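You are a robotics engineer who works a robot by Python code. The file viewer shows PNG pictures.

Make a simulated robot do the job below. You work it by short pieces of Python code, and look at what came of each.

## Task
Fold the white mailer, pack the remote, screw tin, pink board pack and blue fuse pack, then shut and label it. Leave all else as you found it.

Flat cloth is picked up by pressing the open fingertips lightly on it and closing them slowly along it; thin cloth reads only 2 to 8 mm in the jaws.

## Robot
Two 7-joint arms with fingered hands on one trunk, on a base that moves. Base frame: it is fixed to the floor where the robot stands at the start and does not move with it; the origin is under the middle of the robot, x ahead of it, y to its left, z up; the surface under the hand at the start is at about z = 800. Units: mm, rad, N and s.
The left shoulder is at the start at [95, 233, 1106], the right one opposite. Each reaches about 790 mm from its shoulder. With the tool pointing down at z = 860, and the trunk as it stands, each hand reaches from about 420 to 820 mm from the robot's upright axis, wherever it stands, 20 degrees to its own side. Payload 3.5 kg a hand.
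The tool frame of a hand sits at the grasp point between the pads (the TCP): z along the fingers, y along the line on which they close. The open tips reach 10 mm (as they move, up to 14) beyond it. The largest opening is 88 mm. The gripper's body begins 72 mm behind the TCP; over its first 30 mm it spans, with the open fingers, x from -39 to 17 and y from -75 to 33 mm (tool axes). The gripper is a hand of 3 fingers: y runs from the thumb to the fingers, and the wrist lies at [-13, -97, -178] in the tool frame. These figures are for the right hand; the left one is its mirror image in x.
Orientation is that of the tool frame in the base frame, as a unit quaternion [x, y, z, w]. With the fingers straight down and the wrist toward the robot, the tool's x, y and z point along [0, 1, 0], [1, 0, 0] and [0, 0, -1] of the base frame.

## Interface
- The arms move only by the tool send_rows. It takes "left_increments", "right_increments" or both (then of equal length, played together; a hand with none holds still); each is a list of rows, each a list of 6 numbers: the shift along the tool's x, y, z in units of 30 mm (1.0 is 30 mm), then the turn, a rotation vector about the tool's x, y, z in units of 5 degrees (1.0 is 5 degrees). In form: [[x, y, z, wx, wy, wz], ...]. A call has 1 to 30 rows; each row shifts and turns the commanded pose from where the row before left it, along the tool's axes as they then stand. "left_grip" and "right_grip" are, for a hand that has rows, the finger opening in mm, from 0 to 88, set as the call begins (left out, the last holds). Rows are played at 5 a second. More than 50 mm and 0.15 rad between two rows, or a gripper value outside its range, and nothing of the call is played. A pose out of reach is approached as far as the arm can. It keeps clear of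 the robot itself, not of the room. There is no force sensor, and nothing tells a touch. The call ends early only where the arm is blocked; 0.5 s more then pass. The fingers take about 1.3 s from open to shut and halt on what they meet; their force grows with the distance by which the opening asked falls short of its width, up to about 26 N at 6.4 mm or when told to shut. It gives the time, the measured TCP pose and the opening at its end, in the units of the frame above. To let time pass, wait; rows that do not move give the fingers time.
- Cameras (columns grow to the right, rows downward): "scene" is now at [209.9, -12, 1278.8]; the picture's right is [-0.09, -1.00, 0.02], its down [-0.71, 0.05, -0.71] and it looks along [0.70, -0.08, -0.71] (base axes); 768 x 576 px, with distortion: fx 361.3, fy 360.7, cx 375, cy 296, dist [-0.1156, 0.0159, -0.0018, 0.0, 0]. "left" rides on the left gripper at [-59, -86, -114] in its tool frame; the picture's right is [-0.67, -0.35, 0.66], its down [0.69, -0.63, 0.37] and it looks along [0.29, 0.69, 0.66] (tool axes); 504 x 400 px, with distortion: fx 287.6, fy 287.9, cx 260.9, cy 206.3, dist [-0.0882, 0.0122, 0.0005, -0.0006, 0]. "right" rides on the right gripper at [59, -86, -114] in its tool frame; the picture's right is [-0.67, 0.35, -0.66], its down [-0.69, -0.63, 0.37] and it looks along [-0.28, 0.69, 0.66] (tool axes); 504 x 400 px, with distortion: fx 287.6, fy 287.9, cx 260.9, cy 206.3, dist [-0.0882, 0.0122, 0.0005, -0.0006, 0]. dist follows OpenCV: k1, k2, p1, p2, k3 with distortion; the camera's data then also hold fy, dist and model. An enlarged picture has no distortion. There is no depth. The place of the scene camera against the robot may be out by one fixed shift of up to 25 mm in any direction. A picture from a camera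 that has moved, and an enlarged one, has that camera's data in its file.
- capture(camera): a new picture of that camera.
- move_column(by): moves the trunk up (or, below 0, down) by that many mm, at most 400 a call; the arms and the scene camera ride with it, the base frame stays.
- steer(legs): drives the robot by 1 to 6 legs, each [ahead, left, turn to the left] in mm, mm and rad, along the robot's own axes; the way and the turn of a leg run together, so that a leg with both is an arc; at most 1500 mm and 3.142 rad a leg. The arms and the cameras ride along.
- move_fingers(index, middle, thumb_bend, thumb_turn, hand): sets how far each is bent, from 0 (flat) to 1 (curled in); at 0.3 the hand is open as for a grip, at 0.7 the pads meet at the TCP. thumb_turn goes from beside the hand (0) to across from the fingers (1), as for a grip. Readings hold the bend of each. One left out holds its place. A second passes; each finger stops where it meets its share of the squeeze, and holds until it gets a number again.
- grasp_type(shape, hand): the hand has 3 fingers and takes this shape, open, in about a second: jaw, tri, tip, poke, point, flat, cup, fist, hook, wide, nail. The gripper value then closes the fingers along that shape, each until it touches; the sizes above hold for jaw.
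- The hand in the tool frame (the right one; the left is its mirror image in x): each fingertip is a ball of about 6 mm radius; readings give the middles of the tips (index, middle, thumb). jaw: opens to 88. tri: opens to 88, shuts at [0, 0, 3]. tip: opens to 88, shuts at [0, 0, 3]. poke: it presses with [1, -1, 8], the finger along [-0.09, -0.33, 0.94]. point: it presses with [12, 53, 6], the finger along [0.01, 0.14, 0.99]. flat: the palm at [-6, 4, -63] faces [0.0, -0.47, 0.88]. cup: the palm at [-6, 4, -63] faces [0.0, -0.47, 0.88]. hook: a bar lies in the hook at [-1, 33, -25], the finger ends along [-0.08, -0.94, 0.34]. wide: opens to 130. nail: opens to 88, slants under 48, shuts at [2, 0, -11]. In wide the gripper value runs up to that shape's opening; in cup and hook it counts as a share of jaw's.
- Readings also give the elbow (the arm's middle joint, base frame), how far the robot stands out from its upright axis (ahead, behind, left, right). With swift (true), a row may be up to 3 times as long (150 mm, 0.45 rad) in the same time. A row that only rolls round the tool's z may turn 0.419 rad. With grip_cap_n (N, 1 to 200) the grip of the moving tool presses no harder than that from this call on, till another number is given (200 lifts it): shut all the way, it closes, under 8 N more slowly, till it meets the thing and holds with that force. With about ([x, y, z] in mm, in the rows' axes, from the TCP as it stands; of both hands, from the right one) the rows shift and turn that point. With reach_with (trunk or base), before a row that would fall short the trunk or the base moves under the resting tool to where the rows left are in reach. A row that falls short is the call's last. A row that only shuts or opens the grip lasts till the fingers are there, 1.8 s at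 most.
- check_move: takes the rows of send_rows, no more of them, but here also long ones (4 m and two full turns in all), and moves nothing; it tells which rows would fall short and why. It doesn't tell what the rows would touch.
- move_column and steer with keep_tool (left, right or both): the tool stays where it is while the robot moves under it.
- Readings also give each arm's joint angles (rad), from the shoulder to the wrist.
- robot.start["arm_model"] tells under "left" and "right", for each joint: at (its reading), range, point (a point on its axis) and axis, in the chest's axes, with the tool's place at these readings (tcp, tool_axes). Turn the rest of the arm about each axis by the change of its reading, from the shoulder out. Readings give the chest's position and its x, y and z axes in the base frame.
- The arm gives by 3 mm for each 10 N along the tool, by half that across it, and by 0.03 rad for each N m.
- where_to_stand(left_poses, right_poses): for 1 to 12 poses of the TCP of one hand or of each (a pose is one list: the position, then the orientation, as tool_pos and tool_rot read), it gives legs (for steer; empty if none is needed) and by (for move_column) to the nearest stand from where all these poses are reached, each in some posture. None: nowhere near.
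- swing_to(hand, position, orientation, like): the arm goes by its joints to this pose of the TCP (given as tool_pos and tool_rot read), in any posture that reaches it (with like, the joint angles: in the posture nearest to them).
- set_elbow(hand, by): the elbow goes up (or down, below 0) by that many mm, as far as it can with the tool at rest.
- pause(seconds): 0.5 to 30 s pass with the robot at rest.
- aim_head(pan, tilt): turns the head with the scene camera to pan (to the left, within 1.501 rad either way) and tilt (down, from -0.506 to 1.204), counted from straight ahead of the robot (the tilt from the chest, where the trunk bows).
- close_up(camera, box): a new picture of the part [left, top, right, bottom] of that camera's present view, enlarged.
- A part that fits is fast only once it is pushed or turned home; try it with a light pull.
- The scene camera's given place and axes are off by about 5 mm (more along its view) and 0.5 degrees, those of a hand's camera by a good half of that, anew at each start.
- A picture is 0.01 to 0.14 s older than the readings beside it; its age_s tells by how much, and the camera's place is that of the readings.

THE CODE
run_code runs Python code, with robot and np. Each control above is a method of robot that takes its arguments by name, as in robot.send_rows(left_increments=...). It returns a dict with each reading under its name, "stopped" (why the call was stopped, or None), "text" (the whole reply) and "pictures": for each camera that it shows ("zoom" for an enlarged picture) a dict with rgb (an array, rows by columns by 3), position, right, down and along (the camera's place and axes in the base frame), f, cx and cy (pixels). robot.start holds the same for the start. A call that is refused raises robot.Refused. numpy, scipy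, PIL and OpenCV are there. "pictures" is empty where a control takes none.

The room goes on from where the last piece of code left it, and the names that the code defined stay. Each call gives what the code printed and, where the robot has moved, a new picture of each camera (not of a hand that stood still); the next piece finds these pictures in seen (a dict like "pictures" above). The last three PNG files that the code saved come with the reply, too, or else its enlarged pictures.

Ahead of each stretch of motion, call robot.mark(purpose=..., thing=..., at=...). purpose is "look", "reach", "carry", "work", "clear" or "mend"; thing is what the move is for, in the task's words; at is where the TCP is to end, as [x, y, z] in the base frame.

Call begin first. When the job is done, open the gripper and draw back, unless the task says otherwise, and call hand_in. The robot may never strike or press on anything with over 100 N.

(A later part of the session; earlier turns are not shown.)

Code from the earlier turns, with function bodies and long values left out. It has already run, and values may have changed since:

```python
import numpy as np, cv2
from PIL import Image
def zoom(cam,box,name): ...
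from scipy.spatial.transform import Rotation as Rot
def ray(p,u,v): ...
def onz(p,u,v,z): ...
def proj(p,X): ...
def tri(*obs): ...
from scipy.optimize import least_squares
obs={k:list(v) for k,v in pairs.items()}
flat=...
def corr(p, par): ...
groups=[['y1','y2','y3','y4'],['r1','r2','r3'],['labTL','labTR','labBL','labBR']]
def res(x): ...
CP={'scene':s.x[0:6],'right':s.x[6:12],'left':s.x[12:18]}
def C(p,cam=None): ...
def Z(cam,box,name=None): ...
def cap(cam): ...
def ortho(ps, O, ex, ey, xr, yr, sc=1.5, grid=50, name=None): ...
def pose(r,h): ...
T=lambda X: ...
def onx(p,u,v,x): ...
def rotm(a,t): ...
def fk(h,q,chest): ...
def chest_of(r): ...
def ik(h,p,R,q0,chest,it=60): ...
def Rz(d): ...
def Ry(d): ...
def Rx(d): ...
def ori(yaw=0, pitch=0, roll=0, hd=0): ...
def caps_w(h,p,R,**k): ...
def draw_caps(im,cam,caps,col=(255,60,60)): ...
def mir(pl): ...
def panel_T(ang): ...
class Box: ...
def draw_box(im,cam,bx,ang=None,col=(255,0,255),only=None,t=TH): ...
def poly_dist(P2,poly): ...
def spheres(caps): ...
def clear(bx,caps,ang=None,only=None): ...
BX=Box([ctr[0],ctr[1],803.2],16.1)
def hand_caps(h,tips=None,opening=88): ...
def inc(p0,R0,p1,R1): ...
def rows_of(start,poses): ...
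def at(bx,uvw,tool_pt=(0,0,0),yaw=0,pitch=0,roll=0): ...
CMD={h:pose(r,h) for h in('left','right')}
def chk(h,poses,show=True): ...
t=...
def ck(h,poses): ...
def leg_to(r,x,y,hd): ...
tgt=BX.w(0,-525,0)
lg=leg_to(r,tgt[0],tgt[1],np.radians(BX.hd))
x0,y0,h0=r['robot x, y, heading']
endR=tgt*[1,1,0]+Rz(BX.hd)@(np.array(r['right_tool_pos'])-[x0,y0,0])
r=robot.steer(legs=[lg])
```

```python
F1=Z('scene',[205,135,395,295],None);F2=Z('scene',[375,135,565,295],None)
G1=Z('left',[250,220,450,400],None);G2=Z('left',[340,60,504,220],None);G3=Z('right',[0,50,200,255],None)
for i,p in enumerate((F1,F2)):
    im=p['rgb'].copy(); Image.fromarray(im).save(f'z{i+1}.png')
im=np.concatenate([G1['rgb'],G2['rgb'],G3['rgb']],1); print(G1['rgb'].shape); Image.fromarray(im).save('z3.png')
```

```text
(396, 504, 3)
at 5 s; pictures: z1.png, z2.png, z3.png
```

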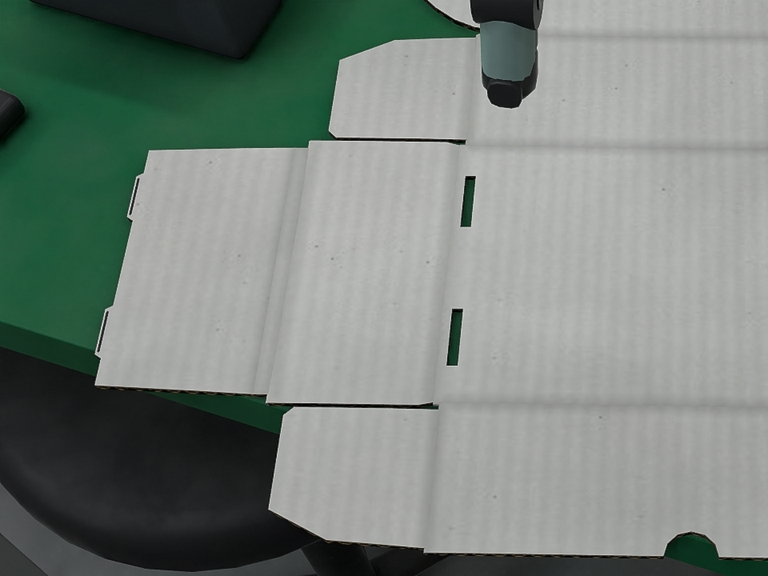

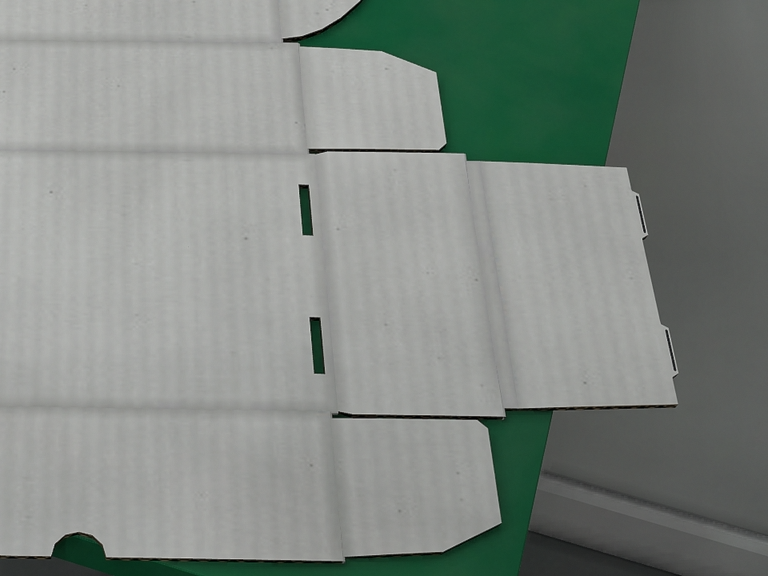

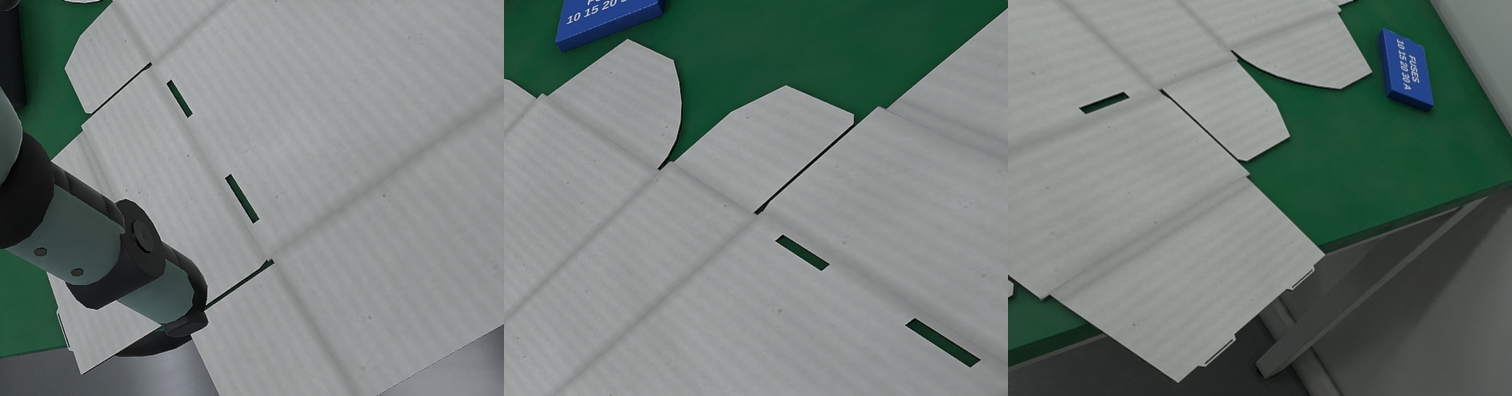

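```python
def uncorr(q):
    par=CP[q['cam']]; M2=np.c_[q['right'],q['down'],q['along']]; M=M2@Rot.from_rotvec(par[3:6]).as_matrix().T
    p=dict(q); p['position']=q['position']-M@par[:3]; p['right'],p['down'],p['along']=M.T; return p
f1,f2,g1,g2,g3=[uncorr(q) for q in (F1,F2,G1,G2,G3)]
for p in (f1,f2,g1,g2,g3): p['hd']=0.288
def add(k,*o): obs.setdefault(k,[]).extend(o); (flat.append(k) if k not in flat else None)
add('Lin_back',(f1,149,150.5)); add('Lin_front',(f1,95.5,384.5),(g1,81,373))
add('Lout_back',(f1,309,141),(g1,82,127)); add('Lout_front',(f1,266,402))
add('slotL_a',(f1,470.5,176.5),(g1,170,81)); add('slotL_b',(f1,465.5,226.5),(g1,188.5,116))
add('slotL_c',(f1,457.5,309),(g1,228.5,176)); add('slotL_d',(f1,452.5,365.5),(g1,255.5,221))
add('earBL1',(f1,394,40.5),(g1,80,35.5)); add('earBL2',(f1,339,59.5),(g1,64.5,68))
add('slotR_a',(f2,315,317.5),(g2,910-504,322)); add('slotR_b',(f2,320,373.5),(g2,975.5-504,363))
add('slotR_c',(f2,304,184.5),(g2,779.5-504,238),(g3,1127-1008,94.5)); add('slotR_d',(f2,308,235),(g2,825.5-504,267),(g3,1081.5-1008,111))
add('earBR1',(f2,381.5,51.5),(g2,730-504,114),(g3,1277-1008,104)); add('earBR2',(f2,436.5,72),(g2,786-504,86),(g3,1290-1008,136))
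add('Rout_back',(f2,465.5,154),(g2,879-504,107),(g3,1249-1008,175)); add('Rin_back',(f2,626.5,168),(g3,1324-1008,255))
add('Rin_front',(f2,677.5,404),(g3,1178-1008,382)); add('Rout_front',(f2,504.5,416),(g3,1043-1008,299))
add('dustR',(g2,628-504,39.5),(g3,1371-1008,72))
names=list(obs); X0=np.array([tri(*obs[k])[0] for k in names])
def corr2(p,x):
    o={'scene':0,'right':6,'left':12}[p['cam']]; q=corr(p,x[o:o+6])
    if p['cam']=='scene': q['position']=q['position']+rotm([0,0,1],p.get('hd',0.002))@x[19:22]
    if p.get('hd',0)>0.1:
        Rr=rotm([0,0,1],x[24]); c0=np.array([28,-694,0.]); q['position']=c0+Rr@(q['position']-c0)+[x[22],x[23],0]
        for k in('right','down','along'): q[k]=Rr@q[k]
    return q
def res(x):
    zt=x[18]; X=x[25:].reshape(-1,3); r=[]; cache={}
    for k,Xi in zip(names,X):
        for p,u,v in obs[k]:
            if id(p) not in cache: cache[id(p)]=corr2(p,x)
            r+=list((proj(cache[id(p)],Xi)[0]-[u,v])/p['f']*330/0.25)
        if k in flat: r.append((Xi[2]-zt)/0.3)
    for g in groups:
        z=np.array([X[names.index(k)][2] for k in g]); r+=list((z-z.mean())/0.5)
    r+=list(x[0:3]/5)+list(x[3:6]/0.006)+list(x[19:22]/12)+list(x[22:24]/2)+[x[24]/0.003]
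    for o in (6,12): r+=list(x[o:o+3]/2)+list(x[o+3:o+6]/0.0035)
    return np.array(r)
s=least_squares(res,np.r_[np.zeros(18),804,np.zeros(6),X0.ravel()],x_scale=np.r_[[1,1,1,.002,.002,.002]*3,1,1,1,1,1,1,.002,np.ones(X0.size)],loss='soft_l1',max_nfev=40)
np.set_printoptions(precision=4); print(s.cost,len(s.fun),np.abs(s.fun).max()); print(s.x[:25]); np.set_printoptions(precision=1)
cov=np.linalg.inv(s.jac.T@s.jac); print(np.sqrt(np.diag(cov))[[0,1,2,18,19,20,21]])
PT=dict(zip(names,s.x[25:].reshape(-1,3)))
for k in names: print(k,PT[k],BX.b(PT[k]))
```

```text
93.95671765406166 265 10.429836842983189
[  0.5488 -12.413   -7.1755  -0.0018  -0.0065  -0.0081   3.7632   4.0772  -4.9425  -0.0005  -0.0045  -0.0066   4.2225  -2.9238  -7.7061  -0.0015  -0.0026
   0.0014 809.6551  -7.9577   6.237   -3.672    0.3248   1.3228   0.0024]
[4.7 2.6 1.3 5.4 5.9 5.9 5.8]
Lin_back [ 519.9 -286.3  809.7] [-248.6   57.9    6.5]
Lin_front [ 398.5 -322.1  809.8] [-247.8  -68.7    6.6]
Lout_back [ 546.5 -354.4  809.6] [-175.8   64.6    6.4]
Lout_front [ 412.2 -393.9  809.6] [-175.1  -75.5    6.4]
cornerBL [ 567.7 -423.1  809.7] [-103.9   65.9    6.5]
cornerFL [ 431.5 -462.   809.6] [-104.3  -75.8    6.4]
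slotL_a [ 549.8 -433.6  809.5] [-98.7  45.7   6.3]
slotL_b [ 522.2 -441.2  810. ] [-99.1  17.1   6.8]
earBL1 [ 617.  -368.9  809.7] [-142.3  128.3    6.5]
earBL2 [ 597.  -348.5  809.8] [-167.4  114.7    6.6]
lidL [ 635.9 -410.6  809.7] [-97.  134.8   6.5]
tin [ 870.  -411.6  833.1] [-31.1 359.5  29.9]
slotR_a [ 536.5 -649.2  809.8] [104.7 -26.8   6.6]
slotR_b [ 509.3 -657.5  809.7] [105.1 -55.2   6.5]
labTL [ 667.4 -209.6  884.4] [-281.4  220.8   81.2]
labBL [ 554.  -204.9  884.1] [-317.3  113.3   80.9]
labTR [ 663.9 -285.1  884.2] [-209.9  196.6   81. ]
labBR [ 550.3 -280.6  883.7] [-245.6   88.7   80.5]
y1 [594.2  34.7 812.5] [-536.4  218.3    9.3]
y2 [568.1 -38.7 812.5] [-473.1  172.8    9.3]
y3 [533.4 -26.3 812.5] [-494.7  143.     9.3]
y4 [559.5  47.1 812.5] [-558.   188.3    9.3]
r1 [ 496.6 -197.9  821.1] [-340.    60.    17.9]
r2 [ 477.  -194.5  821.2] [-348.7   42.1   18. ]
r3 [ 455.4 -190.8  821.2] [-358.2   22.4   18. ]
postTL [ 768.  -210.7  878.3] [-252.4  317.2   75.1]
postTR [ 767.5 -247.2  877.2] [-217.5  306.6   74. ]
slotL_c [ 479.4 -454.3  809.7] [-98.4 -27.6   6.5]
slotL_d [ 452.2 -461.9  809.7] [-98.6 -55.9   6.5]
slotR_c [ 606.8 -628.9  809.7] [104.7  46.3   6.5]
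slotR_d [ 579.1 -636.9  809.8] [104.6  17.6   6.6]
earBR1 [ 698.9 -646.8  809.4] [147.4 129.9   6.2]
earBR2 [ 692.5 -674.6  809.7] [172.3 116.    6.5]
Rout_back [ 646.7 -696.5  809.3] [180.7  66.    6.1]
Rin_back [ 660.4 -768.5  809.7] [253.7  59.2   6.5]
Rin_front [ 539.9 -804.3  809.5] [254.6 -66.6   6.3]
Rout_front [ 512.8 -736.7  809.4] [182.1 -73.9   6.2]
dustR [ 807.3 -626.8  809.7] [158.3 239.5   6.5]
at 5 s; pictures: none, as the robot has not moved
```

```python
def report(x,th=0.4):
    X=x[25:].reshape(-1,3)
    for k,Xi in zip(names,X):
        es=[((proj(corr2(p,x),Xi)[0]-[u,v])/p['f']*330) for p,u,v in obs[k]]
        if max(np.abs(e).max() for e in es)>th: print(k,[(p['cam'][0]+str(int(p.get('hd',0)>0.1)),np.round(e,1).tolist()) for (p,u,v),e in zip(obs[k],es)])
report(s.x)
for k in ('scene','left','right'):
    p=seen[k]; print(k,p['position'],p['age_s'])
print(F1['age_s'],f1['position'],g1['position'],g3['position'])
r2=robot.capture(camera='scene'); print(r2['text'])
```

```text
Lin_back [('s0', [-0.5, 0.2]), ('r0', [0.1, 0.1]), ('s1', [0.0, -0.1])]
Lin_front [('s0', [-0.1, 0.4]), ('r0', [0.1, -0.1]), ('s1', [-0.0, 0.1]), ('l1', [0.0, 0.1])]
Lout_back [('s0', [-0.1, 0.3]), ('r0', [0.3, 0.3]), ('s1', [-0.2, 0.1]), ('l1', [-0.6, -0.3])]
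slotL_a [('s0', [-0.4, 0.1]), ('r0', [0.8, 0.3]), ('s1', [0.2, -0.0]), ('l1', [-0.6, 0.1])]
slotL_b [('s0', [0.1, 0.1]), ('r0', [-0.5, -0.1]), ('s1', [-0.1, -0.1]), ('l1', [0.5, -0.3])]
lidL [('s0', [-0.6, -0.0]), ('r0', [0.1, 0.2])]
tin [('s0', [2.6, 0.3]), ('r0', [-0.0, -0.4])]
labTL [('s0', [-0.0, -0.0]), ('r0', [0.3, -0.1]), ('l0', [0.2, 0.4])]
labBL [('s0', [0.3, -0.4]), ('r0', [0.1, -0.2]), ('l0', [0.1, 0.6])]
y2 [('s0', [0.5, -0.0]), ('l0', [-0.1, 0.1])]
postTL [('s0', [0.3, -0.2]), ('r0', [0.2, -0.2]), ('l0', [0.2, 1.5])]
slotR_c [('s1', [-0.1, 0.0]), ('l1', [-0.2, -0.5]), ('r1', [-0.2, 0.4])]
earBR1 [('s1', [-0.1, -0.3]), ('l1', [0.1, -1.6]), ('r1', [-0.5, -0.0])]
earBR2 [('s1', [-0.2, 0.0]), ('l1', [-0.2, -0.9]), ('r1', [-0.2, 0.3])]
Rout_back [('s1', [-0.1, 0.1]), ('l1', [0.1, -0.7]), ('r1', [-0.1, -0.5])]
Rout_front [('s1', [0.7, -0.2]), ('r1', [-0.1, -0.0])]
scene [ 201.4 -639.  1246.4] 0.028
left [ 394.4 -593.5 1143.8] 0.025
right [ 457.  -850.  1135.8] 0.045
0.028 [ 201.4 -639.  1246.4] [ 394.4 -593.5 1143.8] [ 457.  -850.  1135.8]
taken
at 5 s; pictures: none, as the robot has not moved
```

```python
obs.pop('tin'); obs['earBR1']=[o for o in obs['earBR1'] if o[0]['cam']!='left']; obs['postTL']=obs['postTL'][:2]
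names=list(obs); X0=np.array([PT[k] for k in names])
shots=['scene0','right0','left0','scene1','right1','left1']
def corr3(p,x):
    i=shots.index(p['cam']+str(int(p.get('hd',0)>0.1))); return corr(corr2(p,x),x[25+6*i:31+6*i])
def res(x):
    zt=x[18]; X=x[61:].reshape(-1,3); r=[]; cache={}
    for k,Xi in zip(names,X):
        for p,u,v in obs[k]:
            if id(p) not in cache: cache[id(p)]=corr3(p,x)
            r+=list((proj(cache[id(p)],Xi)[0]-[u,v])/p['f']*330/0.25)
        if k in flat: r.append((Xi[2]-zt)/0.3)
    for g in groups:
        z=np.array([X[names.index(k)][2] for k in g]); r+=list((z-z.mean())/0.5)
    r+=list(x[0:3]/5)+list(x[3:6]/0.006)+list(x[19:22]/12)+list(x[22:24]/2)+[x[24]/0.003]
    for o in (6,12): r+=list(x[o:o+3]/2)+list(x[o+3:o+6]/0.0035)
    r+=list(x[25:61]/np.array([.7,.7,.7,.0015,.0015,.0015]*6))
    return np.array(r)
s=least_squares(res,np.r_[np.zeros(18),804,np.zeros(42),X0.ravel()],x_scale=np.r_[[1,1,1,.002,.002,.002]*3,1,1,1,1,1,1,.002,[1,1,1,.002,.002,.002]*6,np.ones(X0.size)],loss='soft_l1',max_nfev=40)
np.set_printoptions(precision=4); print(s.cost,len(s.fun),np.abs(s.fun).max()); print(s.x[:25]);print(s.x[25:61].reshape(6,6)); np.set_printoptions(precision=1)
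cov=np.linalg.inv(s.jac.T@s.jac); print(np.sqrt(np.diag(cov))[[0,1,2,18,19,20,21]])
PT=dict(zip(names,s.x[61:].reshape(-1,3)))
for k in names: print(k,PT[k],BX.b(PT[k]))
```

```text
36.0901135739239 293 3.045642737594409
[  0.2187 -12.3695  -3.9912  -0.0024  -0.0038  -0.0057  -0.5177  -0.0472  -0.015   -0.0027  -0.0002  -0.0026   0.0212  -0.6917  -0.2628   0.0012   0.0011
   0.0005 805.4566  -4.2527  11.7839  -3.5428  -0.1836  -0.1586  -0.0012]
[[ 0.014   0.1249 -0.3594 -0.0003 -0.0002  0.0001]
 [ 0.29   -0.0292  0.5628 -0.0005  0.0005 -0.0001]
 [ 0.0385  0.4242  0.2453 -0.0004 -0.0002  0.0003]
 [-0.0095 -0.2244  0.278   0.0001 -0.     -0.0003]
 [-0.3732  0.0232 -0.5666  0.0001 -0.0005 -0.0003]
 [-0.0359 -0.5719 -0.2842  0.0006  0.0004 -0.0002]]
[4.8 4.4 3.8 2.1 4.5 5.1 4.3]
Lin_back [ 525.7 -283.7  805.5] [-249.5   64.1    2.3]
Lin_front [ 404.  -318.7  805.6] [-249.6  -62.5    2.4]
Lout_back [ 552.1 -351.8  805.3] [-176.8   70.6    2.1]
Lout_front [ 417.2 -390.6  805.4] [-176.8  -69.7    2.2]
cornerBL [ 572.9 -420.8  805.4] [-104.7   71.5    2.2]
cornerFL [ 436.2 -458.9  805.4] [-106.   -70.4    2.2]
slotL_a [ 554.9 -431.2  805.3] [-99.7  51.3   2.1]
slotL_b [ 527.2 -438.6  805.7] [-100.3   22.6    2.5]
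earBL1 [ 622.7 -366.8  805.5] [-142.7  134.3    2.3]
earBL2 [ 602.7 -346.3  805.5] [-168.   120.8    2.3]
lidL [ 641.3 -408.7  805.5] [-97.3 140.5   2.3]
slotR_a [ 540.6 -647.4  805.5] [104.  -22.4   2.3]
slotR_b [ 513.2 -655.5  805.4] [104.3 -50.9   2.2]
labTL [ 676.  -207.1  878.1] [-281.3  229.8   74.9]
labBL [ 561.2 -202.   878. ] [-318.1  120.9   74.8]
labTR [ 672.1 -283.3  878.2] [-209.2  204.9   75. ]
labBR [ 557.3 -278.2  877.9] [-246.    96.1   74.7]
y1 [595.9  38.9 814.1] [-540.   221.    10.9]
y2 [570.1 -33.3 814.1] [-477.7  176.2   10.9]
y3 [535.9 -21.  814.1] [-499.   146.8   10.9]
y4 [561.6  51.3 814.1] [-561.3  191.6   10.9]
r1 [ 503.6 -194.8  815.2] [-341.    67.6   12. ]
r2 [ 483.8 -191.3  815.3] [-349.9   49.6   12.1]
r3 [ 462.1 -187.5  815.2] [-359.6   29.8   12. ]
postTL [ 778.8 -208.8  871. ] [-251.3  328.1   67.8]
postTR [ 777.8 -245.7  870.4] [-216.   316.9   67.2]
slotL_c [ 484.3 -451.4  805.5] [-99.9 -22.1   2.3]
slotL_d [ 456.9 -458.8  805.5] [-100.3  -50.5    2.3]
slotR_c [ 611.1 -627.4  805.5] [104.4  50.9   2.3]
slotR_d [ 583.3 -635.2  805.6] [104.2  22.1   2.4]
earBR1 [ 703.4 -646.2  805.3] [148.1 134.3   2.1]
earBR2 [ 696.8 -673.6  805.5] [172.6 120.4   2.3]
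Rout_back [ 650.5 -695.3  805.3] [180.6  70.    2.1]
Rin_back [ 663.6 -767.6  805.5] [253.7  62.4   2.3]
Rin_front [ 542.4 -802.4  805.5] [253.6 -63.6   2.3]
Rout_front [ 515.9 -734.6  805.2] [181.  -70.2   2. ]
dustR [ 812.7 -626.7  805.5] [159.6 244.8   2.3]
at 5 s; pictures: none, as the robot has not moved
```

```python
XC=s.x.copy(); CP={'scene':XC[0:6],'right':XC[6:12],'left':XC[12:18]}
LAST=r
def C(p,cam=None):
    cam=cam or p['cam']; q=corr(p,CP[cam]); q['cam']=cam
    if cam=='scene': q['position']=q['position']+rotm([0,0,1],LAST['robot x, y, heading'][2])@XC[19:22]
    return q
BX=Box(BX.w(2.1,0.1,-0.7),16.1+np.degrees(-0.5/358)); print(BX.o,BX.hd)
CMD={h:pose(r,h) for h in('left','right')}
def interp(a,b,t):
    return (a[0]+(b[0]-a[0])*t, a[1]@Rot.from_rotvec(Rot.from_matrix(a[1].T@b[1]).as_rotvec()*t).as_matrix())
def dist(a,b): return np.linalg.norm(a[0]-b[0]),np.linalg.norm(Rot.from_matrix(a[1].T@b[1]).as_rotvec())
def path(start,wps,amax=0.135,smooth=0):
    # wps: (pose, mm per row); rows are spread evenly in time over the whole way, corners rounded by `smooth`
    ts=[0];ps=[start]
    for q,sp in wps:
        d,a=dist(ps[-1],q); ts.append(ts[-1]+max(d/sp,a/amax,1e-3)); ps.append(q)
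    n=int(np.ceil(ts[-1]-1e-6)); out=[start]
    for t in np.linspace(0,ts[-1],n+1)[1:]:
        i=min(np.searchsorted(ts,t-1e-9)-1,len(ps)-2); i=max(i,0); out.append(interp(ps[i],ps[i+1],(t-ts[i])/(ts[i+1]-ts[i])))
    for _ in range(smooth):
        out=[out[0]]+[interp(out[i],interp(out[i-1],out[i+1],0.5),0.5) for i in range(1,len(out)-1)]+[out[-1]]
    return out[1:]
def pad(ps,n,start,lead=False):
    if len(ps)>=n: return ps
    return ([start]*(n-len(ps))+ps) if lead else (ps+[ps[-1] if ps else start]*(n-len(ps)))
def stretch(ps,n,start):
    a=[start]+ps; out=[]
    for t in np.linspace(0,len(ps),n+1)[1:]:
        i=min(int(t),len(ps)-1); out.append(interp(a[i],a[i+1],t-i))
    return out
def status(r=None):
    r=r or LAST
    for h in('left','right'):
        p,R=pose(r,h); e=p-CMD[h][0]; er=Rot.from_matrix(R@CMD[h][1].T).as_rotvec()
        print(h,'uvw',BX.b(p),'err',e@BX.R,'rot(deg)',np.degrees(er)@BX.R,'open',r[h+'_opening'],r[h+'_bend'],'tips',r[h+'_fingertips'])
    print('t',r['time'],'stopped',r['stopped'],'chest',r['chest position'])
def run(L=None,R=None,lg=None,rg=None,quiet=False,**kw):
    global LAST
    n=max(len(L or []),len(R or []))
    if L: L=pad(L,n,CMD['left'])
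    if R: R=pad(R,n,CMD['right'])
    for i in range(0,n,30):
        a={}
        if L: a['left_increments']=rows_of(CMD['left'],L[i:i+30])
        if R: a['right_increments']=rows_of(CMD['right'],R[i:i+30])
        if L and lg is not None and i==0: a['left_grip']=float(lg)
        if R and rg is not None and i==0: a['right_grip']=float(rg)
        LAST=robot.send_rows(**a,**kw)
        if L: CMD['left']=L[i:i+30][-1]
        if R: CMD['right']=R[i:i+30][-1]
        if LAST['stopped']: print('STOPPED',LAST['text']); break
    if not quiet: status()
    return LAST
def dry(L=None,R=None):
    n=max(len(L or []),len(R or [])); a={}; k=int(np.ceil(n/30))
    idx=list(range(k-1,n,k)); idx=idx if idx[-1]==n-1 else idx[:29]+[n-1]
    if L: L=pad(L,n,CMD['left']); a['left_increments']=rows_of(CMD['left'],[L[i] for i in idx])
    if R: R=pad(R,n,CMD['right']); a['right_increments']=rows_of(CMD['right'],[R[i] for i in idx])
    t=robot.check_move(**a); print(n,'rows;',[x[:260] for x in t['text'].split('\n') if 'fingertips' not in x])
def mark(pu,th,ps): robot.mark(purpose=pu,thing=th,at=[round(float(x),1) for x in ps[0]])
def hh(cl,cr):
    P,r1,n1=spheres(cl);Q,r2,n2=spheres(cr);d=np.linalg.norm(P[:,None]-Q[None],axis=2)-r1[:,None]-r2[None];i,j=np.unravel_index(d.argmin(),d.shape);return round(float(d[i,j]),1),n1[i],n2[j]
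def push_angle(bx,caps,k,th0,ang=None,only=None,hi=200):
    a=dict(bx.ang if ang is None else ang); th=th0
    while th<hi:
        a[k]=th; c=clear(bx,caps,a,only or [k]); m=min(c.values())
        if m[0]>=0: break
        th+=1
    return th,m
def arcF(th,r=55,off=8.5,u=-60): t=np.radians(th); return (u,-70-r*np.cos(t)-off*np.sin(t),1.5+r*np.sin(t)-off*np.cos(t))
TT=(0,-51,1)
holdR=at(BX,(25,5,3-4),(0,0,9.5),70)
Rp=path(CMD['right'],[(at(BX,(60,0,110),(0,0,9.5),60),42),(at(BX,(25,5,25),(0,0,9.5),70),30),(holdR,9)],smooth=1)
Lp0=path(CMD['left'],[(at(BX,(-65,-152,70),TT,-40,-5),30),(at(BX,(-65,-154,5),TT,-45,-18),25),(at(BX,(-65,-140,-20),TT,-45,-33),15)],smooth=1)
Lp1=path(Lp0[-1],[(at(BX,(-63,-130,-16),TT,-45,-36),8),(at(BX,(-62,-125,2),TT,-45,-36),9),(at(BX,arcF(30,56),TT,-42,-32),11),(at(BX,arcF(45),TT,-36,-26),11),(at(BX,arcF(60),TT,-28,-18),11),(at(BX,arcF(75),TT,-20,-10),11),(at(BX,arcF(90),TT,-12,-2),11),(at(BX,arcF(105),TT,-5,6),10),(at(BX,arcF(118),TT,0,12),9)])
dry(Lp0+Lp1,pad(Rp,len(Lp0),None)); print(len(Rp),len(Lp0),len(Lp1))
cr=caps_w('right',*holdR,opening=0); th=0
for q in Lp0[-6:]+Lp1:
    cl=caps_w('left',*q,opening=88); th,m=push_angle(BX,cl,'F',th)
    c=clear(BX,cl,{'F':th},['base','eFL','oL']); print(BX.b(q[0]+q[1]@TT),th,m,c,hh(cl,cr),clear(BX,cr,{'F':th},['F','eFR']))
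```

```text
[ 533.9 -543.2  802.5] 16.019977961573908
25 rows; ['every row is in reach']
14 10 15
[ -63.8 -148.5   88.1] 0 (78.3, 'thumbtip') {'base': (85.1, 'midtip'), 'eFL': (88.3, 'thumbtip'), 'oL': (116.2, 'thumbtip')} (53.8, 'midtip', 'palm') {'F': (62.4, 'thumb'), 'eFR': (87.1, 'thumb')}
[ -64.9 -151.9   60.2] 0 (51.3, 'thumbtip') {'base': (62.2, 'midtip'), 'eFL': (64.6, 'thumbtip'), 'oL': (101.1, 'thumbtip')} (59.5, 'midtip', 'palm') {'F': (62.4, 'thumb'), 'eFR': (87.1, 'thumb')}
[ -65.3 -153.3   32.1] 0 (25.3, 'thumbtip') {'base': (42.9, 'midtip'), 'eFL': (45.6, 'thumbtip'), 'oL': (90.5, 'thumbtip')} (66.6, 'midtip', 'thenar') {'F': (62.4, 'thumb'), 'eFR': (87.1, 'thumb')}
[ -65.3 -152.1    8.1] 0 (7.4, 'thumbtip') {'base': (29.9, 'midtip'), 'eFL': (36.2, 'thumb'), 'oL': (85.0, 'thumb')} (71.0, 'midtip', 'idx') {'F': (62.4, 'thumb'), 'eFR': (87.1, 'thumb')}
[ -65.3 -147.1   -8. ] 0 (2.9, 'thumb') {'base': (25.0, 'midtip'), 'eFL': (30.1, 'thumb'), 'oL': (80.5, 'thumb')} (70.2, 'midtip', 'idx') {'F': (62.4, 'thumb'), 'eFR': (87.1, 'thumb')}
[ -65. -140.  -20.] 0 (0.3, 'thumb') {'base': (24.0, 'midtip'), 'eFL': (25.1, 'thumb'), 'oL': (75.7, 'thumb')} (68.3, 'midtip', 'idx') {'F': (62.4, 'thumb'), 'eFR': (87.1, 'thumb')}
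[ -63.6 -132.8  -17.1] 19 (0.5, 'thumb') {'base': (29.9, 'midtip'), 'eFL': (21.2, 'thenar'), 'oL': (70.1, 'thumb')} (62.6, 'midtip', 'idx') {'F': (61.9, 'thumb'), 'eFR': (86.4, 'thumb')}
[ -62.7 -128.6  -10.8] 27 (0.7, 'thumb') {'base': (37.5, 'midtip'), 'eFL': (20.3, 'thenar'), 'oL': (66.6, 'thumb')} (59.6, 'midtip', 'idx') {'F': (61.8, 'thumb'), 'eFR': (77.8, 'cam')}
[ -62.2 -126.2   -2.3] 32 (0.5, 'thumb') {'base': (45.9, 'midtip'), 'eFL': (22.7, 'thenar'), 'oL': (64.7, 'thumb')} (55.7, 'midtip', 'palm') {'F': (61.7, 'thumb'), 'eFR': (72.2, 'cam')}
[ -61.4 -124.4    7.9] 37 (0.6, 'thumb') {'base': (47.1, 'thumbtip'), 'eFL': (26.1, 'thumb'), 'oL': (64.3, 'thumb')} (50.1, 'midtip', 'palm') {'F': (61.6, 'thumb'), 'eFR': (66.7, 'cam')}
[ -60.2 -123.    19.9] 41 (0.1, 'thumb') {'base': (48.1, 'thumbtip'), 'eFL': (29.6, 'thumb'), 'oL': (66.3, 'thumbtip')} (44.3, 'midtip', 'palm') {'F': (60.2, 'cam'), 'eFR': (62.5, 'cam')}
[ -60.1 -118.2   29.2] 49 (0.7, 'thumb') {'base': (47.3, 'thumbtip'), 'eFL': (31.7, 'thumb'), 'oL': (65.8, 'thumbtip')} (34.5, 'midtip', 'palm') {'F': (51.8, 'cam'), 'eFR': (54.6, 'cam')}
[ -60.1 -112.3   37.1] 56 (0.0, 'thumb') {'base': (46.7, 'thumbtip'), 'eFL': (33.1, 'thumb'), 'oL': (65.3, 'thumbtip')} (25.1, 'midtip', 'palm') {'F': (45.3, 'cam'), 'eFR': (48.6, 'cam')}
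[ -60.1 -105.9   43.9] 64 (0.7, 'thumb') {'base': (46.7, 'thumbtip'), 'eFL': (34.8, 'thumb'), 'oL': (65.3, 'thumbtip')} (16.8, 'idxtip', 'palm') {'F': (39.5, 'cam'), 'eFR': (43.2, 'cam')}
[-60.1 -98.6  48.8] 72 (1.0, 'thumb') {'base': (46.3, 'thumbtip'), 'eFL': (35.9, 'thumb'), 'oL': (64.9, 'thumbtip')} (11.0, 'idxtip', 'palm') {'F': (36.0, 'cam'), 'eFR': (40.0, 'cam')}
[-60.  -90.9  52.9] 80 (0.9, 'thumb') {'base': (46.4, 'thumbtip'), 'eFL': (37.1, 'thumb'), 'oL': (65.0, 'thumbtip')} (8.5, 'idxtip', 'idx') {'F': (35.2, 'cam'), 'eFR': (39.3, 'cam')}
[-60.1 -82.7  55.3] 88 (0.8, 'thumb') {'base': (46.2, 'thumbtip'), 'eFL': (37.7, 'thumb'), 'oL': (64.8, 'thumbtip')} (13.1, 'idx', 'idx') {'F': (36.5, 'cam'), 'eFR': (40.6, 'cam')}
[-60.  -74.6  56.6] 96 (0.5, 'thumb') {'base': (44.6, 'midtip'), 'eFL': (38.2, 'thumb'), 'oL': (64.9, 'thumbtip')} (21.3, 'idx', 'idx') {'F': (40.6, 'cam'), 'eFR': (44.3, 'cam')}
[-60.  -66.5  56.8] 104 (0.5, 'thumb') {'base': (37.1, 'midtip'), 'eFL': (38.3, 'thumb'), 'oL': (59.7, 'midtip')} (30.4, 'idx', 'idx') {'F': (33.4, 'thenar'), 'eFR': (50.0, 'cam')}
[-60.  -59.1  55.7] 112 (0.9, 'thumb') {'base': (29.4, 'midtip'), 'eFL': (38.4, 'thumb'), 'oL': (50.4, 'midtip')} (38.0, 'idx', 'idx') {'F': (24.5, 'thenar'), 'eFR': (52.0, 'wrist')}
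[-60.  -51.7  54.1] 119 (0.2, 'thumbtip') {'base': (21.6, 'idxtip'), 'eFL': (38.2, 'thumb'), 'oL': (41.6, 'midtip')} (45.4, 'idx', 'mid') {'F': (17.5, 'thenar'), 'eFR': (51.5, 'wrist')}
at 5 s; pictures: scene
```

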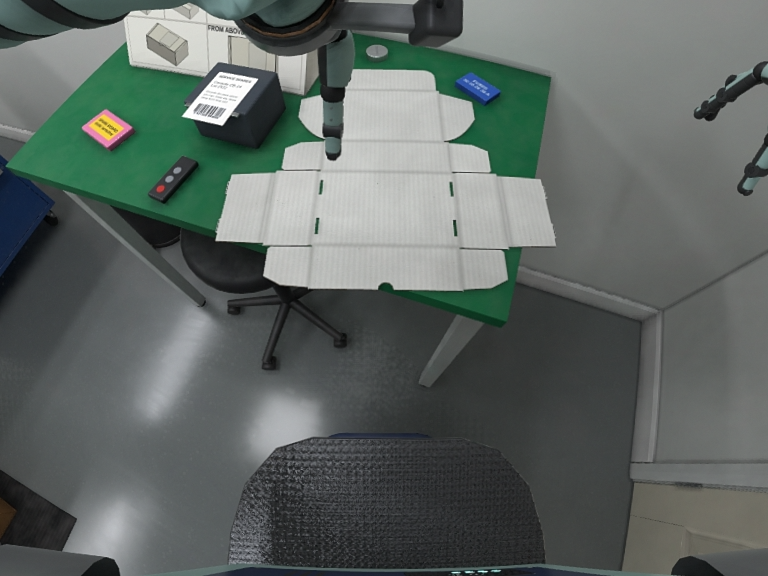

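```python
TT=(0,-37,3)
holdR=at(BX,(28,5,3-3.5),(0,0,9.5),70)
Rp=path(CMD['right'],[(at(BX,(60,0,110),(0,0,9.5),60),42),(at(BX,(28,5,25),(0,0,9.5),70),30),(holdR,9)],smooth=1)
Lp0=path(CMD['left'],[(at(BX,(-65,-150,70),TT,-40,-5),30),(at(BX,(-65,-153,10),TT,-45,-22),25),(at(BX,(-65,-147,-12),TT,-45,-32),12)],smooth=1)
Lp0=stretch(Lp0,len(Rp),CMD['left'])
dry(Lp0,Rp)
for q,q2 in zip(Lp0,Rp):
    cl=caps_w('left',*q,opening=60); print(BX.b(q[0]+q[1]@TT),clear(BX,cl,{},['F','base']),hh(cl,caps_w('right',*q2,opening=0)))
```

```text
14 rows; ['every row is in reach']
[ -52.7 -107.4  205.6] {'F': (194.5, 'thumbtip'), 'base': (194.1, 'midtip')} (192.6, 'cam', 'cam')
[ -54.6 -114.1  187.1] {'F': (176.0, 'thumbtip'), 'base': (176.3, 'midtip')} (181.3, 'cam', 'cam')
[ -56.5 -120.4  168.5] {'F': (157.4, 'thumbtip'), 'base': (158.5, 'midtip')} (172.9, 'cam', 'cam')
[ -58.4 -126.5  149.9] {'F': (138.8, 'thumbtip'), 'base': (140.7, 'midtip')} (167.5, 'cam', 'cam')
[ -60.1 -132.4  131.3] {'F': (120.2, 'thumbtip'), 'base': (122.9, 'midtip')} (165.3, 'cam', 'cam')
[ -61.8 -138.   112.7] {'F': (101.7, 'thumbtip'), 'base': (105.2, 'midtip')} (138.0, 'idx', 'idx')
[ -63.3 -143.3   94.2] {'F': (83.3, 'thumbtip'), 'base': (87.8, 'midtip')} (114.8, 'idx', 'idx')
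[ -64.3 -147.3   76. ] {'F': (65.5, 'thumbtip'), 'base': (72.9, 'midtip')} (103.0, 'idx', 'idx')
[ -65.  -150.1   58.2] {'F': (48.5, 'thumbtip'), 'base': (60.5, 'midtip')} (99.1, 'mid', 'idxtip')
[ -65.3 -151.6   41.1] {'F': (32.4, 'thumbtip'), 'base': (50.4, 'midtip')} (95.9, 'midtip', 'idxtip')
[ -65.3 -152.    25. ] {'F': (18.0, 'thumbtip'), 'base': (42.3, 'midtip')} (94.2, 'midtip', 'idx')
[ -65.2 -151.2   11.1] {'F': (7.4, 'thumbtip'), 'base': (36.2, 'midtip')} (94.7, 'midtip', 'idx')
[ -65.1 -149.5   -1.3] {'F': (4.1, 'thumbtip'), 'base': (31.2, 'midtip')} (95.4, 'midtip', 'idx')
[ -65. -147.  -12.] {'F': (6.1, 'thumb'), 'base': (27.1, 'midtip')} (95.8, 'midtip', 'idx')
at 5 s; pictures: scene
```

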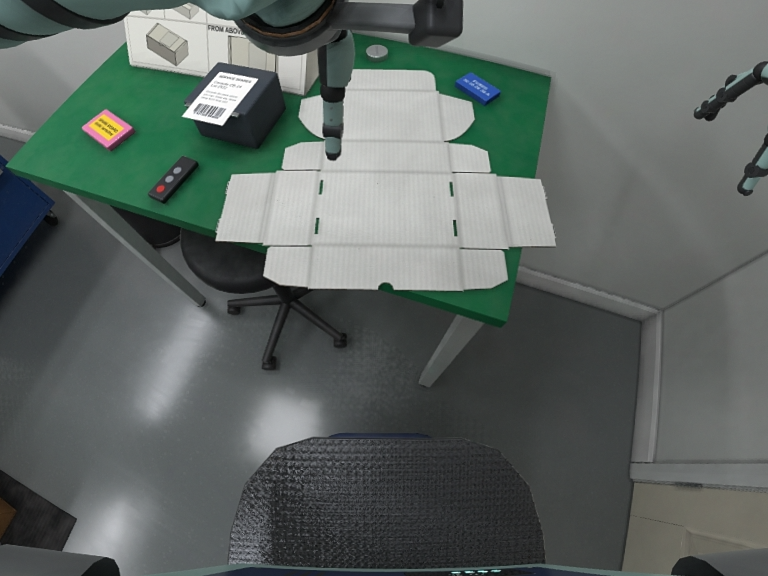

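```python
Lp0=path(CMD['left'],[(at(BX,(-65,-153,70),TT,-40,-5),30),(at(BX,(-65,-156,8),TT,-45,-22),25),(at(BX,(-65,-148,-14),TT,-45,-32),12)],smooth=1)
Lp0=stretch(Lp0,len(Rp),CMD['left'])
dry(Lp0,Rp)
mark('reach','white mailer: hold the base, get under the front wall',holdR)
run(Lp0,Rp,lg=60,rg=0);
```

```text
14 rows; ['every row is in reach']
left uvw [ -41.4 -127.5    8.7] err [ 2.6 -0.5  0.5] rot(deg) [-0.1  0.4  0.2] open 61.3 [0.42, 0.43, 0.42, 0.99] tips [[-5.1, 36.6, 3.8], [9.1, 36.2, 3.7], [-0.4, -37.4, 2.5]]
right uvw [27.5  5.1  8.3] err [-0.5  0.1 -0.7] rot(deg) [-0.1  0.  -0. ] open 0.2 [0.71, 0.73, 0.72, 1.0] tips [[5.2, -1.3, 1.5], [-10.3, -1.9, 0.4], [-2.0, 0.1, 1.4]]
t 9.1 stopped None chest [62.9, -679.1, 1094.6]
at 9 s; pictures: scene, right, left
```

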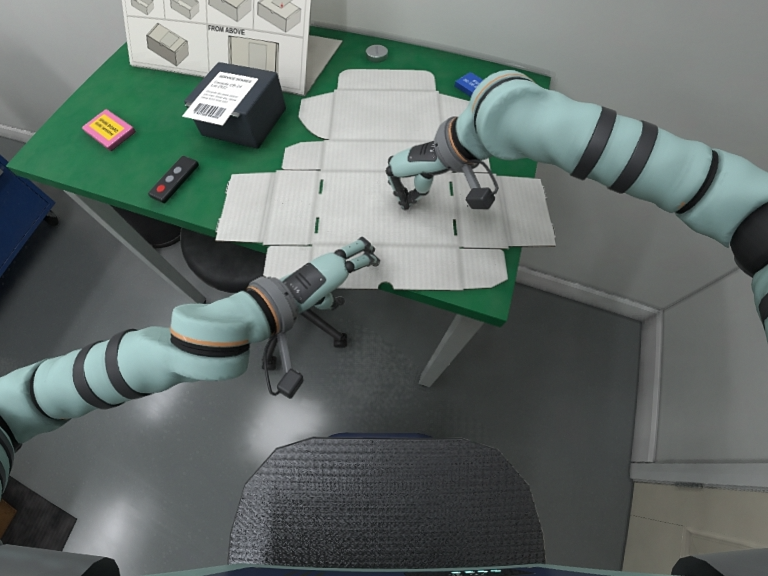

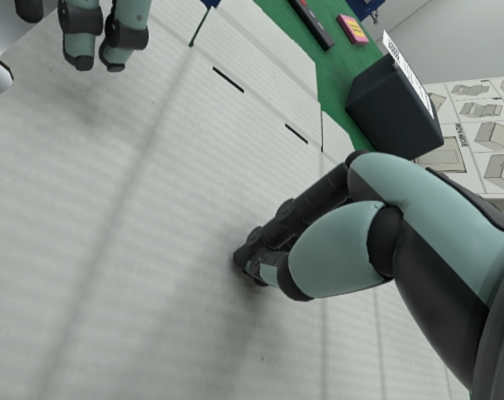

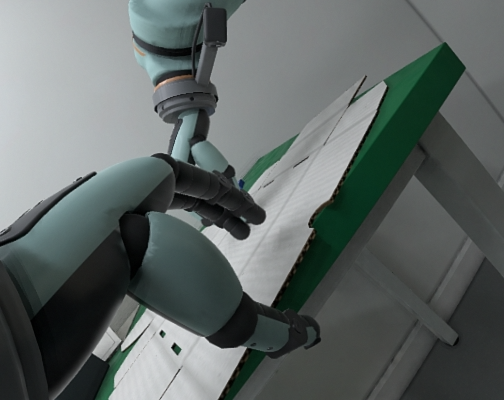

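```python
def handcaps_now(h,r=None):
    r=r or LAST; return caps_w(h,*pose(r,h),tips=r[h+'_fingertips'])
def show(cam,box,name,hands=(),box_on=True,ang=None,only=None):
    p=Z(cam,box); im=p['rgb'].copy()
    if box_on: draw_box(im,p,BX,ang,only=only)
    for h in hands: draw_caps(im,p,[c for c in handcaps_now(h) if c[0].endswith('tip')])
    Image.fromarray(im).save(name); return p
a=show('right',[170,0,350,150],'z1.png'); b=show('left',[210,190,370,370],'z2.png',['left']); c=show('right',[210,215,320,305],'z3.png',['right'],False)
r2=robot.capture(camera='right'); print(r2['text'])
```

```text
taken
at 9 s; pictures: z1.png, z2.png, z3.png
```

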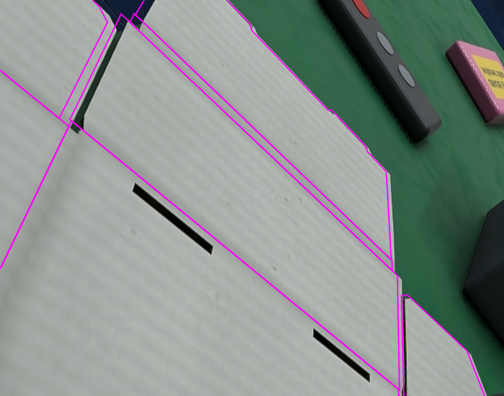

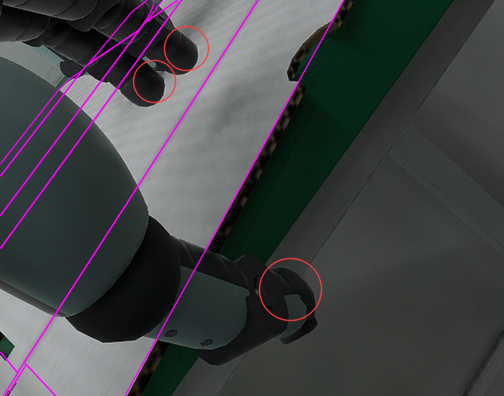

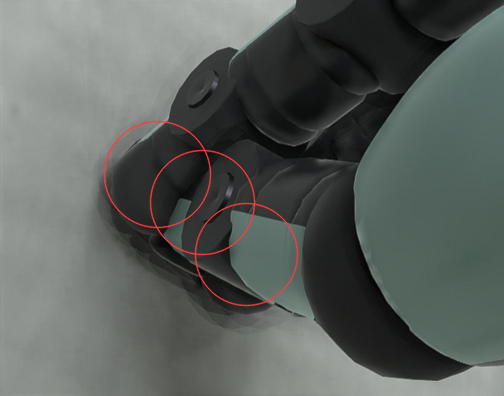

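```python
for k,(u,v) in {'slotL_d':(134,187.5),'slotL_c':(212,250),'slotL_b':(314,332),'slotL_a':(369.5,378)}.items():
    o,d=ray(a,u,v); X=PT[k]; 
    # point on the ray nearest (in plan) to the known point
    t=((X-o)[:2]@d[:2])/(d[:2]@d[:2]); print(k,BX.b(o+t*d),BX.b(X))
print(BX.b(a['position']),BX.b(b['position']))
hold2=(holdR[0]-[0,0,3],holdR[1])
mark('work','white mailer: press the base down',hold2)
run(R=path(CMD['right'],[(hold2,2)]));
```

```text
slotL_d [-101.8  -47.7    2.9] [-102.3  -50.8    3. ]
slotL_c [-100.9  -19.3    3.6] [-101.9  -22.4    3. ]
slotL_b [-101.    24.9    3.7] [-102.4   22.4    3.2]
slotL_a [-100.4   53.     3.7] [-101.8   51.     2.8]
[ 88.5 -81.6 123.8] [ -93.5 -262.8   62.3]
left uvw [ -41.9 -127.8    8.9] err [ 2.1 -0.9  0.7] rot(deg) [-0.1  0.4  0.2] open 61.3 [0.42, 0.43, 0.42, 0.99] tips [[-5.1, 36.6, 3.8], [9.1, 36.2, 3.7], [-0.4, -37.4, 2.5]]
right uvw [27.7  3.8  7.8] err [-0.3 -1.2  1.8] rot(deg) [-0.2  0.2 -0.3] open 0.2 [0.72, 0.73, 0.74, 1.0] tips [[5.5, -2.2, 1.9], [-9.9, -1.0, 1.0], [-2.2, 1.2, 0.1]]
t 10.0 stopped None chest [61.4, -680.0, 1093.6]
at 10 s; pictures: scene
```

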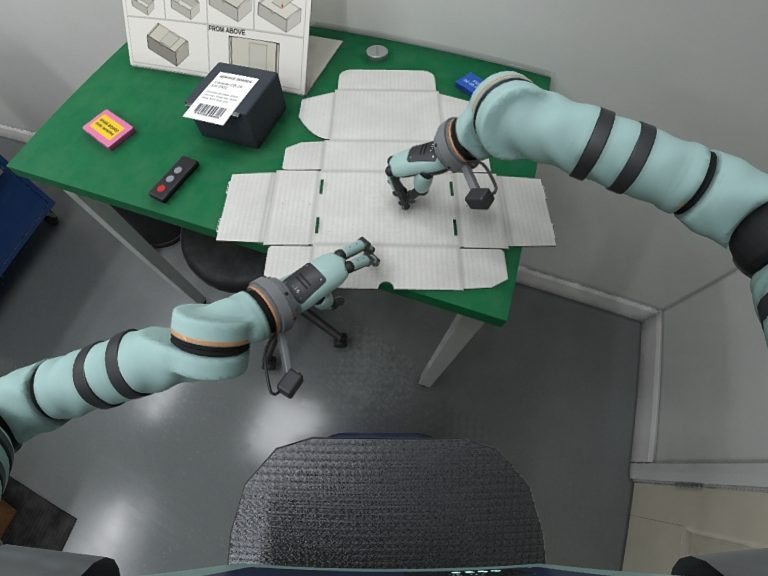

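```python
BX.o[2]=801.0
TT=(-0.4,-37.4,2.5); tipsL=LAST['left_fingertips']
print(BX.b(CMD['left'][0]+CMD['left'][1]@TT))
Lp1=path(CMD['left'],[(at(BX,(-64,-137,-13),TT,-45,-34),8),(at(BX,(-63,-132,0),TT,-45,-34),9),(at(BX,(-62,-127,15),TT,-44,-33),10),(at(BX,arcF(42,54),TT,-38,-28),11),(at(BX,arcF(58,54),TT,-30,-20),11),(at(BX,arcF(74,54),TT,-21,-11),11),(at(BX,arcF(90,54),TT,-12,-2),11),(at(BX,arcF(105,54),TT,-5,6),10),(at(BX,arcF(118,54),TT,0,12),9)])
dry(Lp1)
cr=handcaps_now('right'); th=0
for q in Lp1:
    cl=caps_w('left',*q,tips=tipsL); th,m=push_angle(BX,cl,'F',th)
    e=BX.pt('F',-60,-138,ang={'F':th}); tip=q[0]+q[1]@TT
    print(BX.b(tip),th,m,'edge-tip',(BX.b(e)-BX.b(tip))[1:],clear(BX,cl,{'F':th},['base']),hh(cl,cr),clear(BX,cr,{'F':th},['F']))
```

```text
[ -65.1 -148.7  -12.3]
15 rows; ['every row is in reach']
[ -64.4 -140.7  -12.8] 0 (2.4, 'thumb') edge-tip [ 2.7 14.3] {'base': (24.6, 'midtip')} (89.8, 'midtip', 'idx') {'F': (61.5, 'idxtip')}
[ -63.7 -135.4   -8.7] 6 (0.3, 'thumb') edge-tip [-2.3 17.4] {'base': (25.6, 'midtip')} (84.6, 'midtip', 'idx') {'F': (61.3, 'idxtip')}
[ -63.1 -132.3   -0.8] 16 (0.3, 'thumb') edge-tip [-3.1 21. ] {'base': (31.8, 'midtip')} (81.3, 'midtip', 'idx') {'F': (61.1, 'idxtip')}
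[ -62.4 -129.2    8.3] 24 (0.2, 'thumb') edge-tip [-2.9 20.9] {'base': (39.1, 'midtip')} (78.0, 'midtip', 'idx') {'F': (60.9, 'idxtip')}
[ -61.7 -125.4   17.3] 32 (0.4, 'thumb') edge-tip [-2.2 20.2] {'base': (46.2, 'midtip')} (71.7, 'midtip', 'palm') {'F': (60.7, 'idxtip')}
[ -60.7 -119.6   25.8] 41 (0.6, 'thumb') edge-tip [-1.7 20.3] {'base': (48.1, 'thumbtip')} (62.8, 'midtip', 'palm') {'F': (60.5, 'idxtip')}
[ -60.1 -113.6   33.9] 49 (0.6, 'thumb') edge-tip [-1.  18.9] {'base': (46.9, 'thumbtip')} (54.5, 'midtip', 'palm') {'F': (52.3, 'cam')}
[ -60.1 -107.1   41.3] 58 (1.1, 'thumb') edge-tip [ 1.1 17.8] {'base': (46.9, 'thumbtip')} (46.6, 'idxtip', 'palm') {'F': (44.4, 'cam')}
[ -60.1 -100.    46.6] 66 (0.3, 'thumb') edge-tip [ 2.4 17. ] {'base': (46.5, 'thumbtip')} (38.4, 'idx', 'palm') {'F': (39.2, 'cam')}
[-60.  -92.4  51.3] 75 (0.4, 'thumb') edge-tip [ 4.8 15.9] {'base': (46.7, 'thumbtip')} (32.9, 'idx', 'palm') {'F': (36.4, 'cam')}
[-60.1 -84.2  53.8] 84 (0.6, 'thumb') edge-tip [ 7.  15.3] {'base': (46.3, 'thumbtip')} (30.0, 'idx', 'idx') {'F': (36.7, 'cam')}
[-60.  -75.7  55.6] 93 (0.5, 'thumbtip') edge-tip [ 9.2 13.8] {'base': (45.3, 'idxtip')} (29.7, 'idx', 'idx') {'F': (40.1, 'cam')}
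[-60.  -67.4  55.8] 102 (0.8, 'thumbtip') edge-tip [11.6 12.2] {'base': (39.5, 'idxtip')} (32.6, 'idx', 'idx') {'F': (35.6, 'thenar')}
[-60.  -59.7  54.8] 110 (0.5, 'thumbtip') edge-tip [12.9 10.6] {'base': (33.4, 'idxtip')} (37.3, 'idx', 'idx') {'F': (26.6, 'thenar')}
[-60.  -52.2  53.2] 118 (0.5, 'thumbtip') edge-tip [14.1  8.4] {'base': (27.0, 'idxtip')} (43.3, 'idx', 'idx') {'F': (18.4, 'thenar')}
at 10 s; pictures: scene
```

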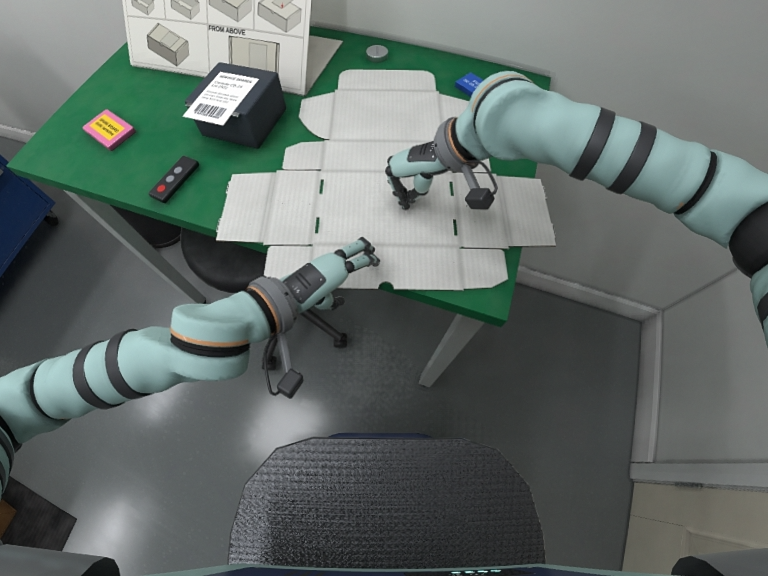

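```python
Lp1=path(CMD['left'],[(at(BX,(-64,-138,-16),TT,-45,-34),8),(at(BX,(-63,-134,-2),TT,-45,-34),9),(at(BX,(-62,-128,14),TT,-44,-33),10),(at(BX,arcF(42,54),TT,-38,-28),11),(at(BX,arcF(58,54),TT,-30,-20),11)])
hold3=(hold2[0]-[0,0,1.5],hold2[1])
mark('work','white mailer: fold the front wall up',Lp1[-1])
run(Lp1,[hold3]);
show('scene',[240,110,540,335],'z1.png',ang={'F':60});
```

```text
left uvw [-41.3 -76.7  59.4] err [ 1.9 -0.8  1.5] rot(deg) [-0.  -0.2 -0.1] open 59.7 [0.42, 0.43, 0.44, 1.0] tips [[-5.1, 36.6, 3.8], [9.1, 36.2, 3.7], [2.1, -35.2, 2.4]]
right uvw [27.   4.8 10. ] err [-1.  -0.2  4. ] rot(deg) [ 0.1  0.3 -0.1] open 0.2 [0.72, 0.73, 0.73, 1.0] tips [[4.9, -3.6, 1.4], [-9.9, -1.0, 1.0], [-2.1, 1.6, -0.2]]
t 12.4 stopped None chest [61.5, -681.0, 1094.8]
at 12 s; pictures: scene, left, z1.png
```

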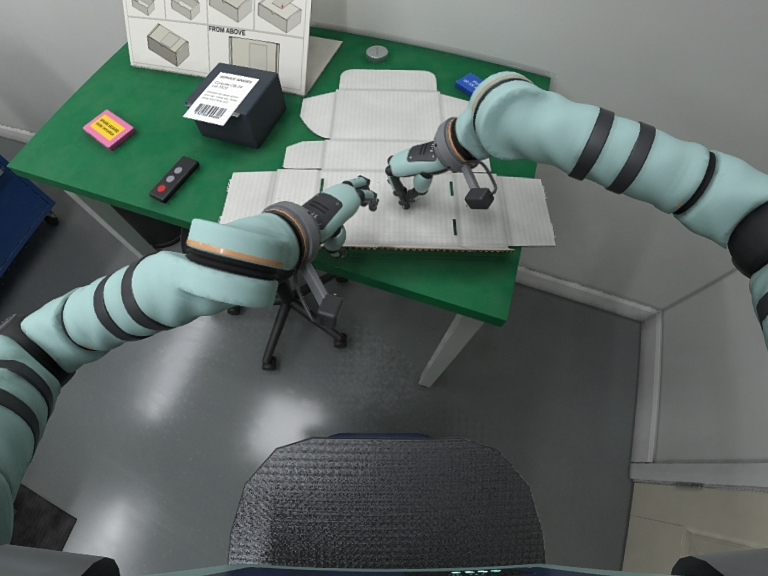

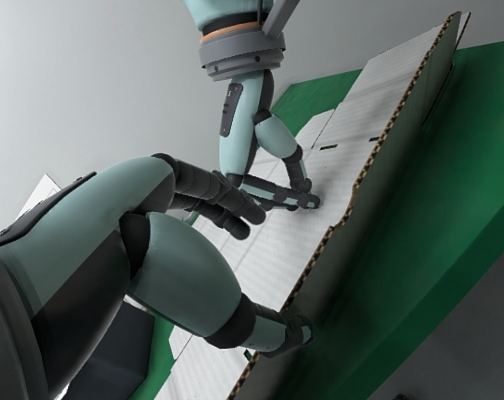

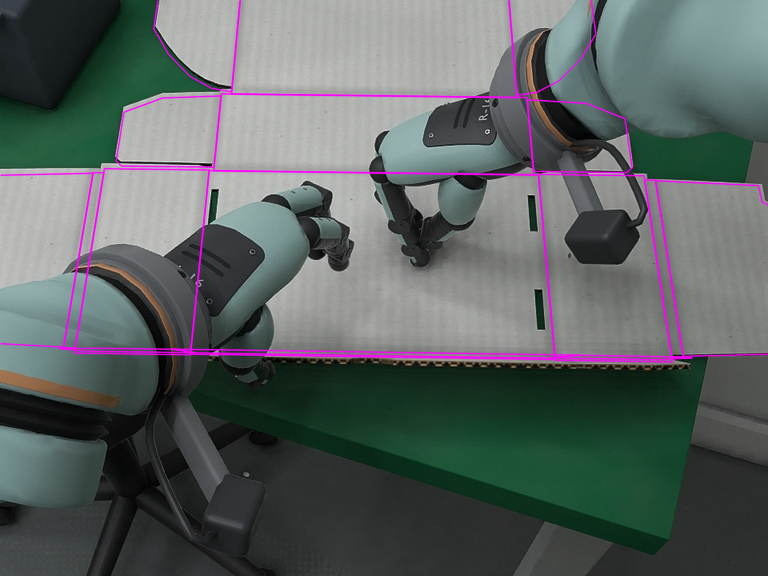

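```python
Lp2=path(CMD['left'],[(at(BX,arcF(74,54),TT,-21,-11),11),(at(BX,arcF(90,54),TT,-12,-2),11),(at(BX,arcF(105,54),TT,-5,6),10),(at(BX,arcF(118,54),TT,0,12),8)])
mark('work','white mailer: fold the front wall up',Lp2[-1])
run(Lp2)
pa=cap('right'); im=pa['rgb'].copy(); draw_box(im,pa,BX,{'F':118}); Image.fromarray(im).save('z1.png')
pb=cap('left'); im=pb['rgb'].copy(); draw_box(im,pb,BX,{'F':118}); Image.fromarray(im).save('z2.png')
```

```text
left uvw [-58.2 -15.4  49.7] err [ 2.2 -0.3  1.9] rot(deg) [ 0.1  0.2 -0.3] open 60.9 [0.42, 0.43, 0.43, 0.99] tips [[-5.1, 36.6, 3.8], [9.1, 36.2, 3.7], [-0.4, -36.3, 2.4]]
right uvw [27.   4.8  9.9] err [-1.  -0.2  3.9] rot(deg) [ 0.1  0.3 -0.1] open 0.2 [0.73, 0.72, 0.75, 1.0] tips [[4.9, -3.6, 1.4], [-9.3, 0.3, 1.1], [-1.0, 3.2, -1.3]]
t 14.3 stopped None chest [61.1, -680.9, 1095.3]
at 14 s; pictures: scene, left, z1.png, z2.png
```

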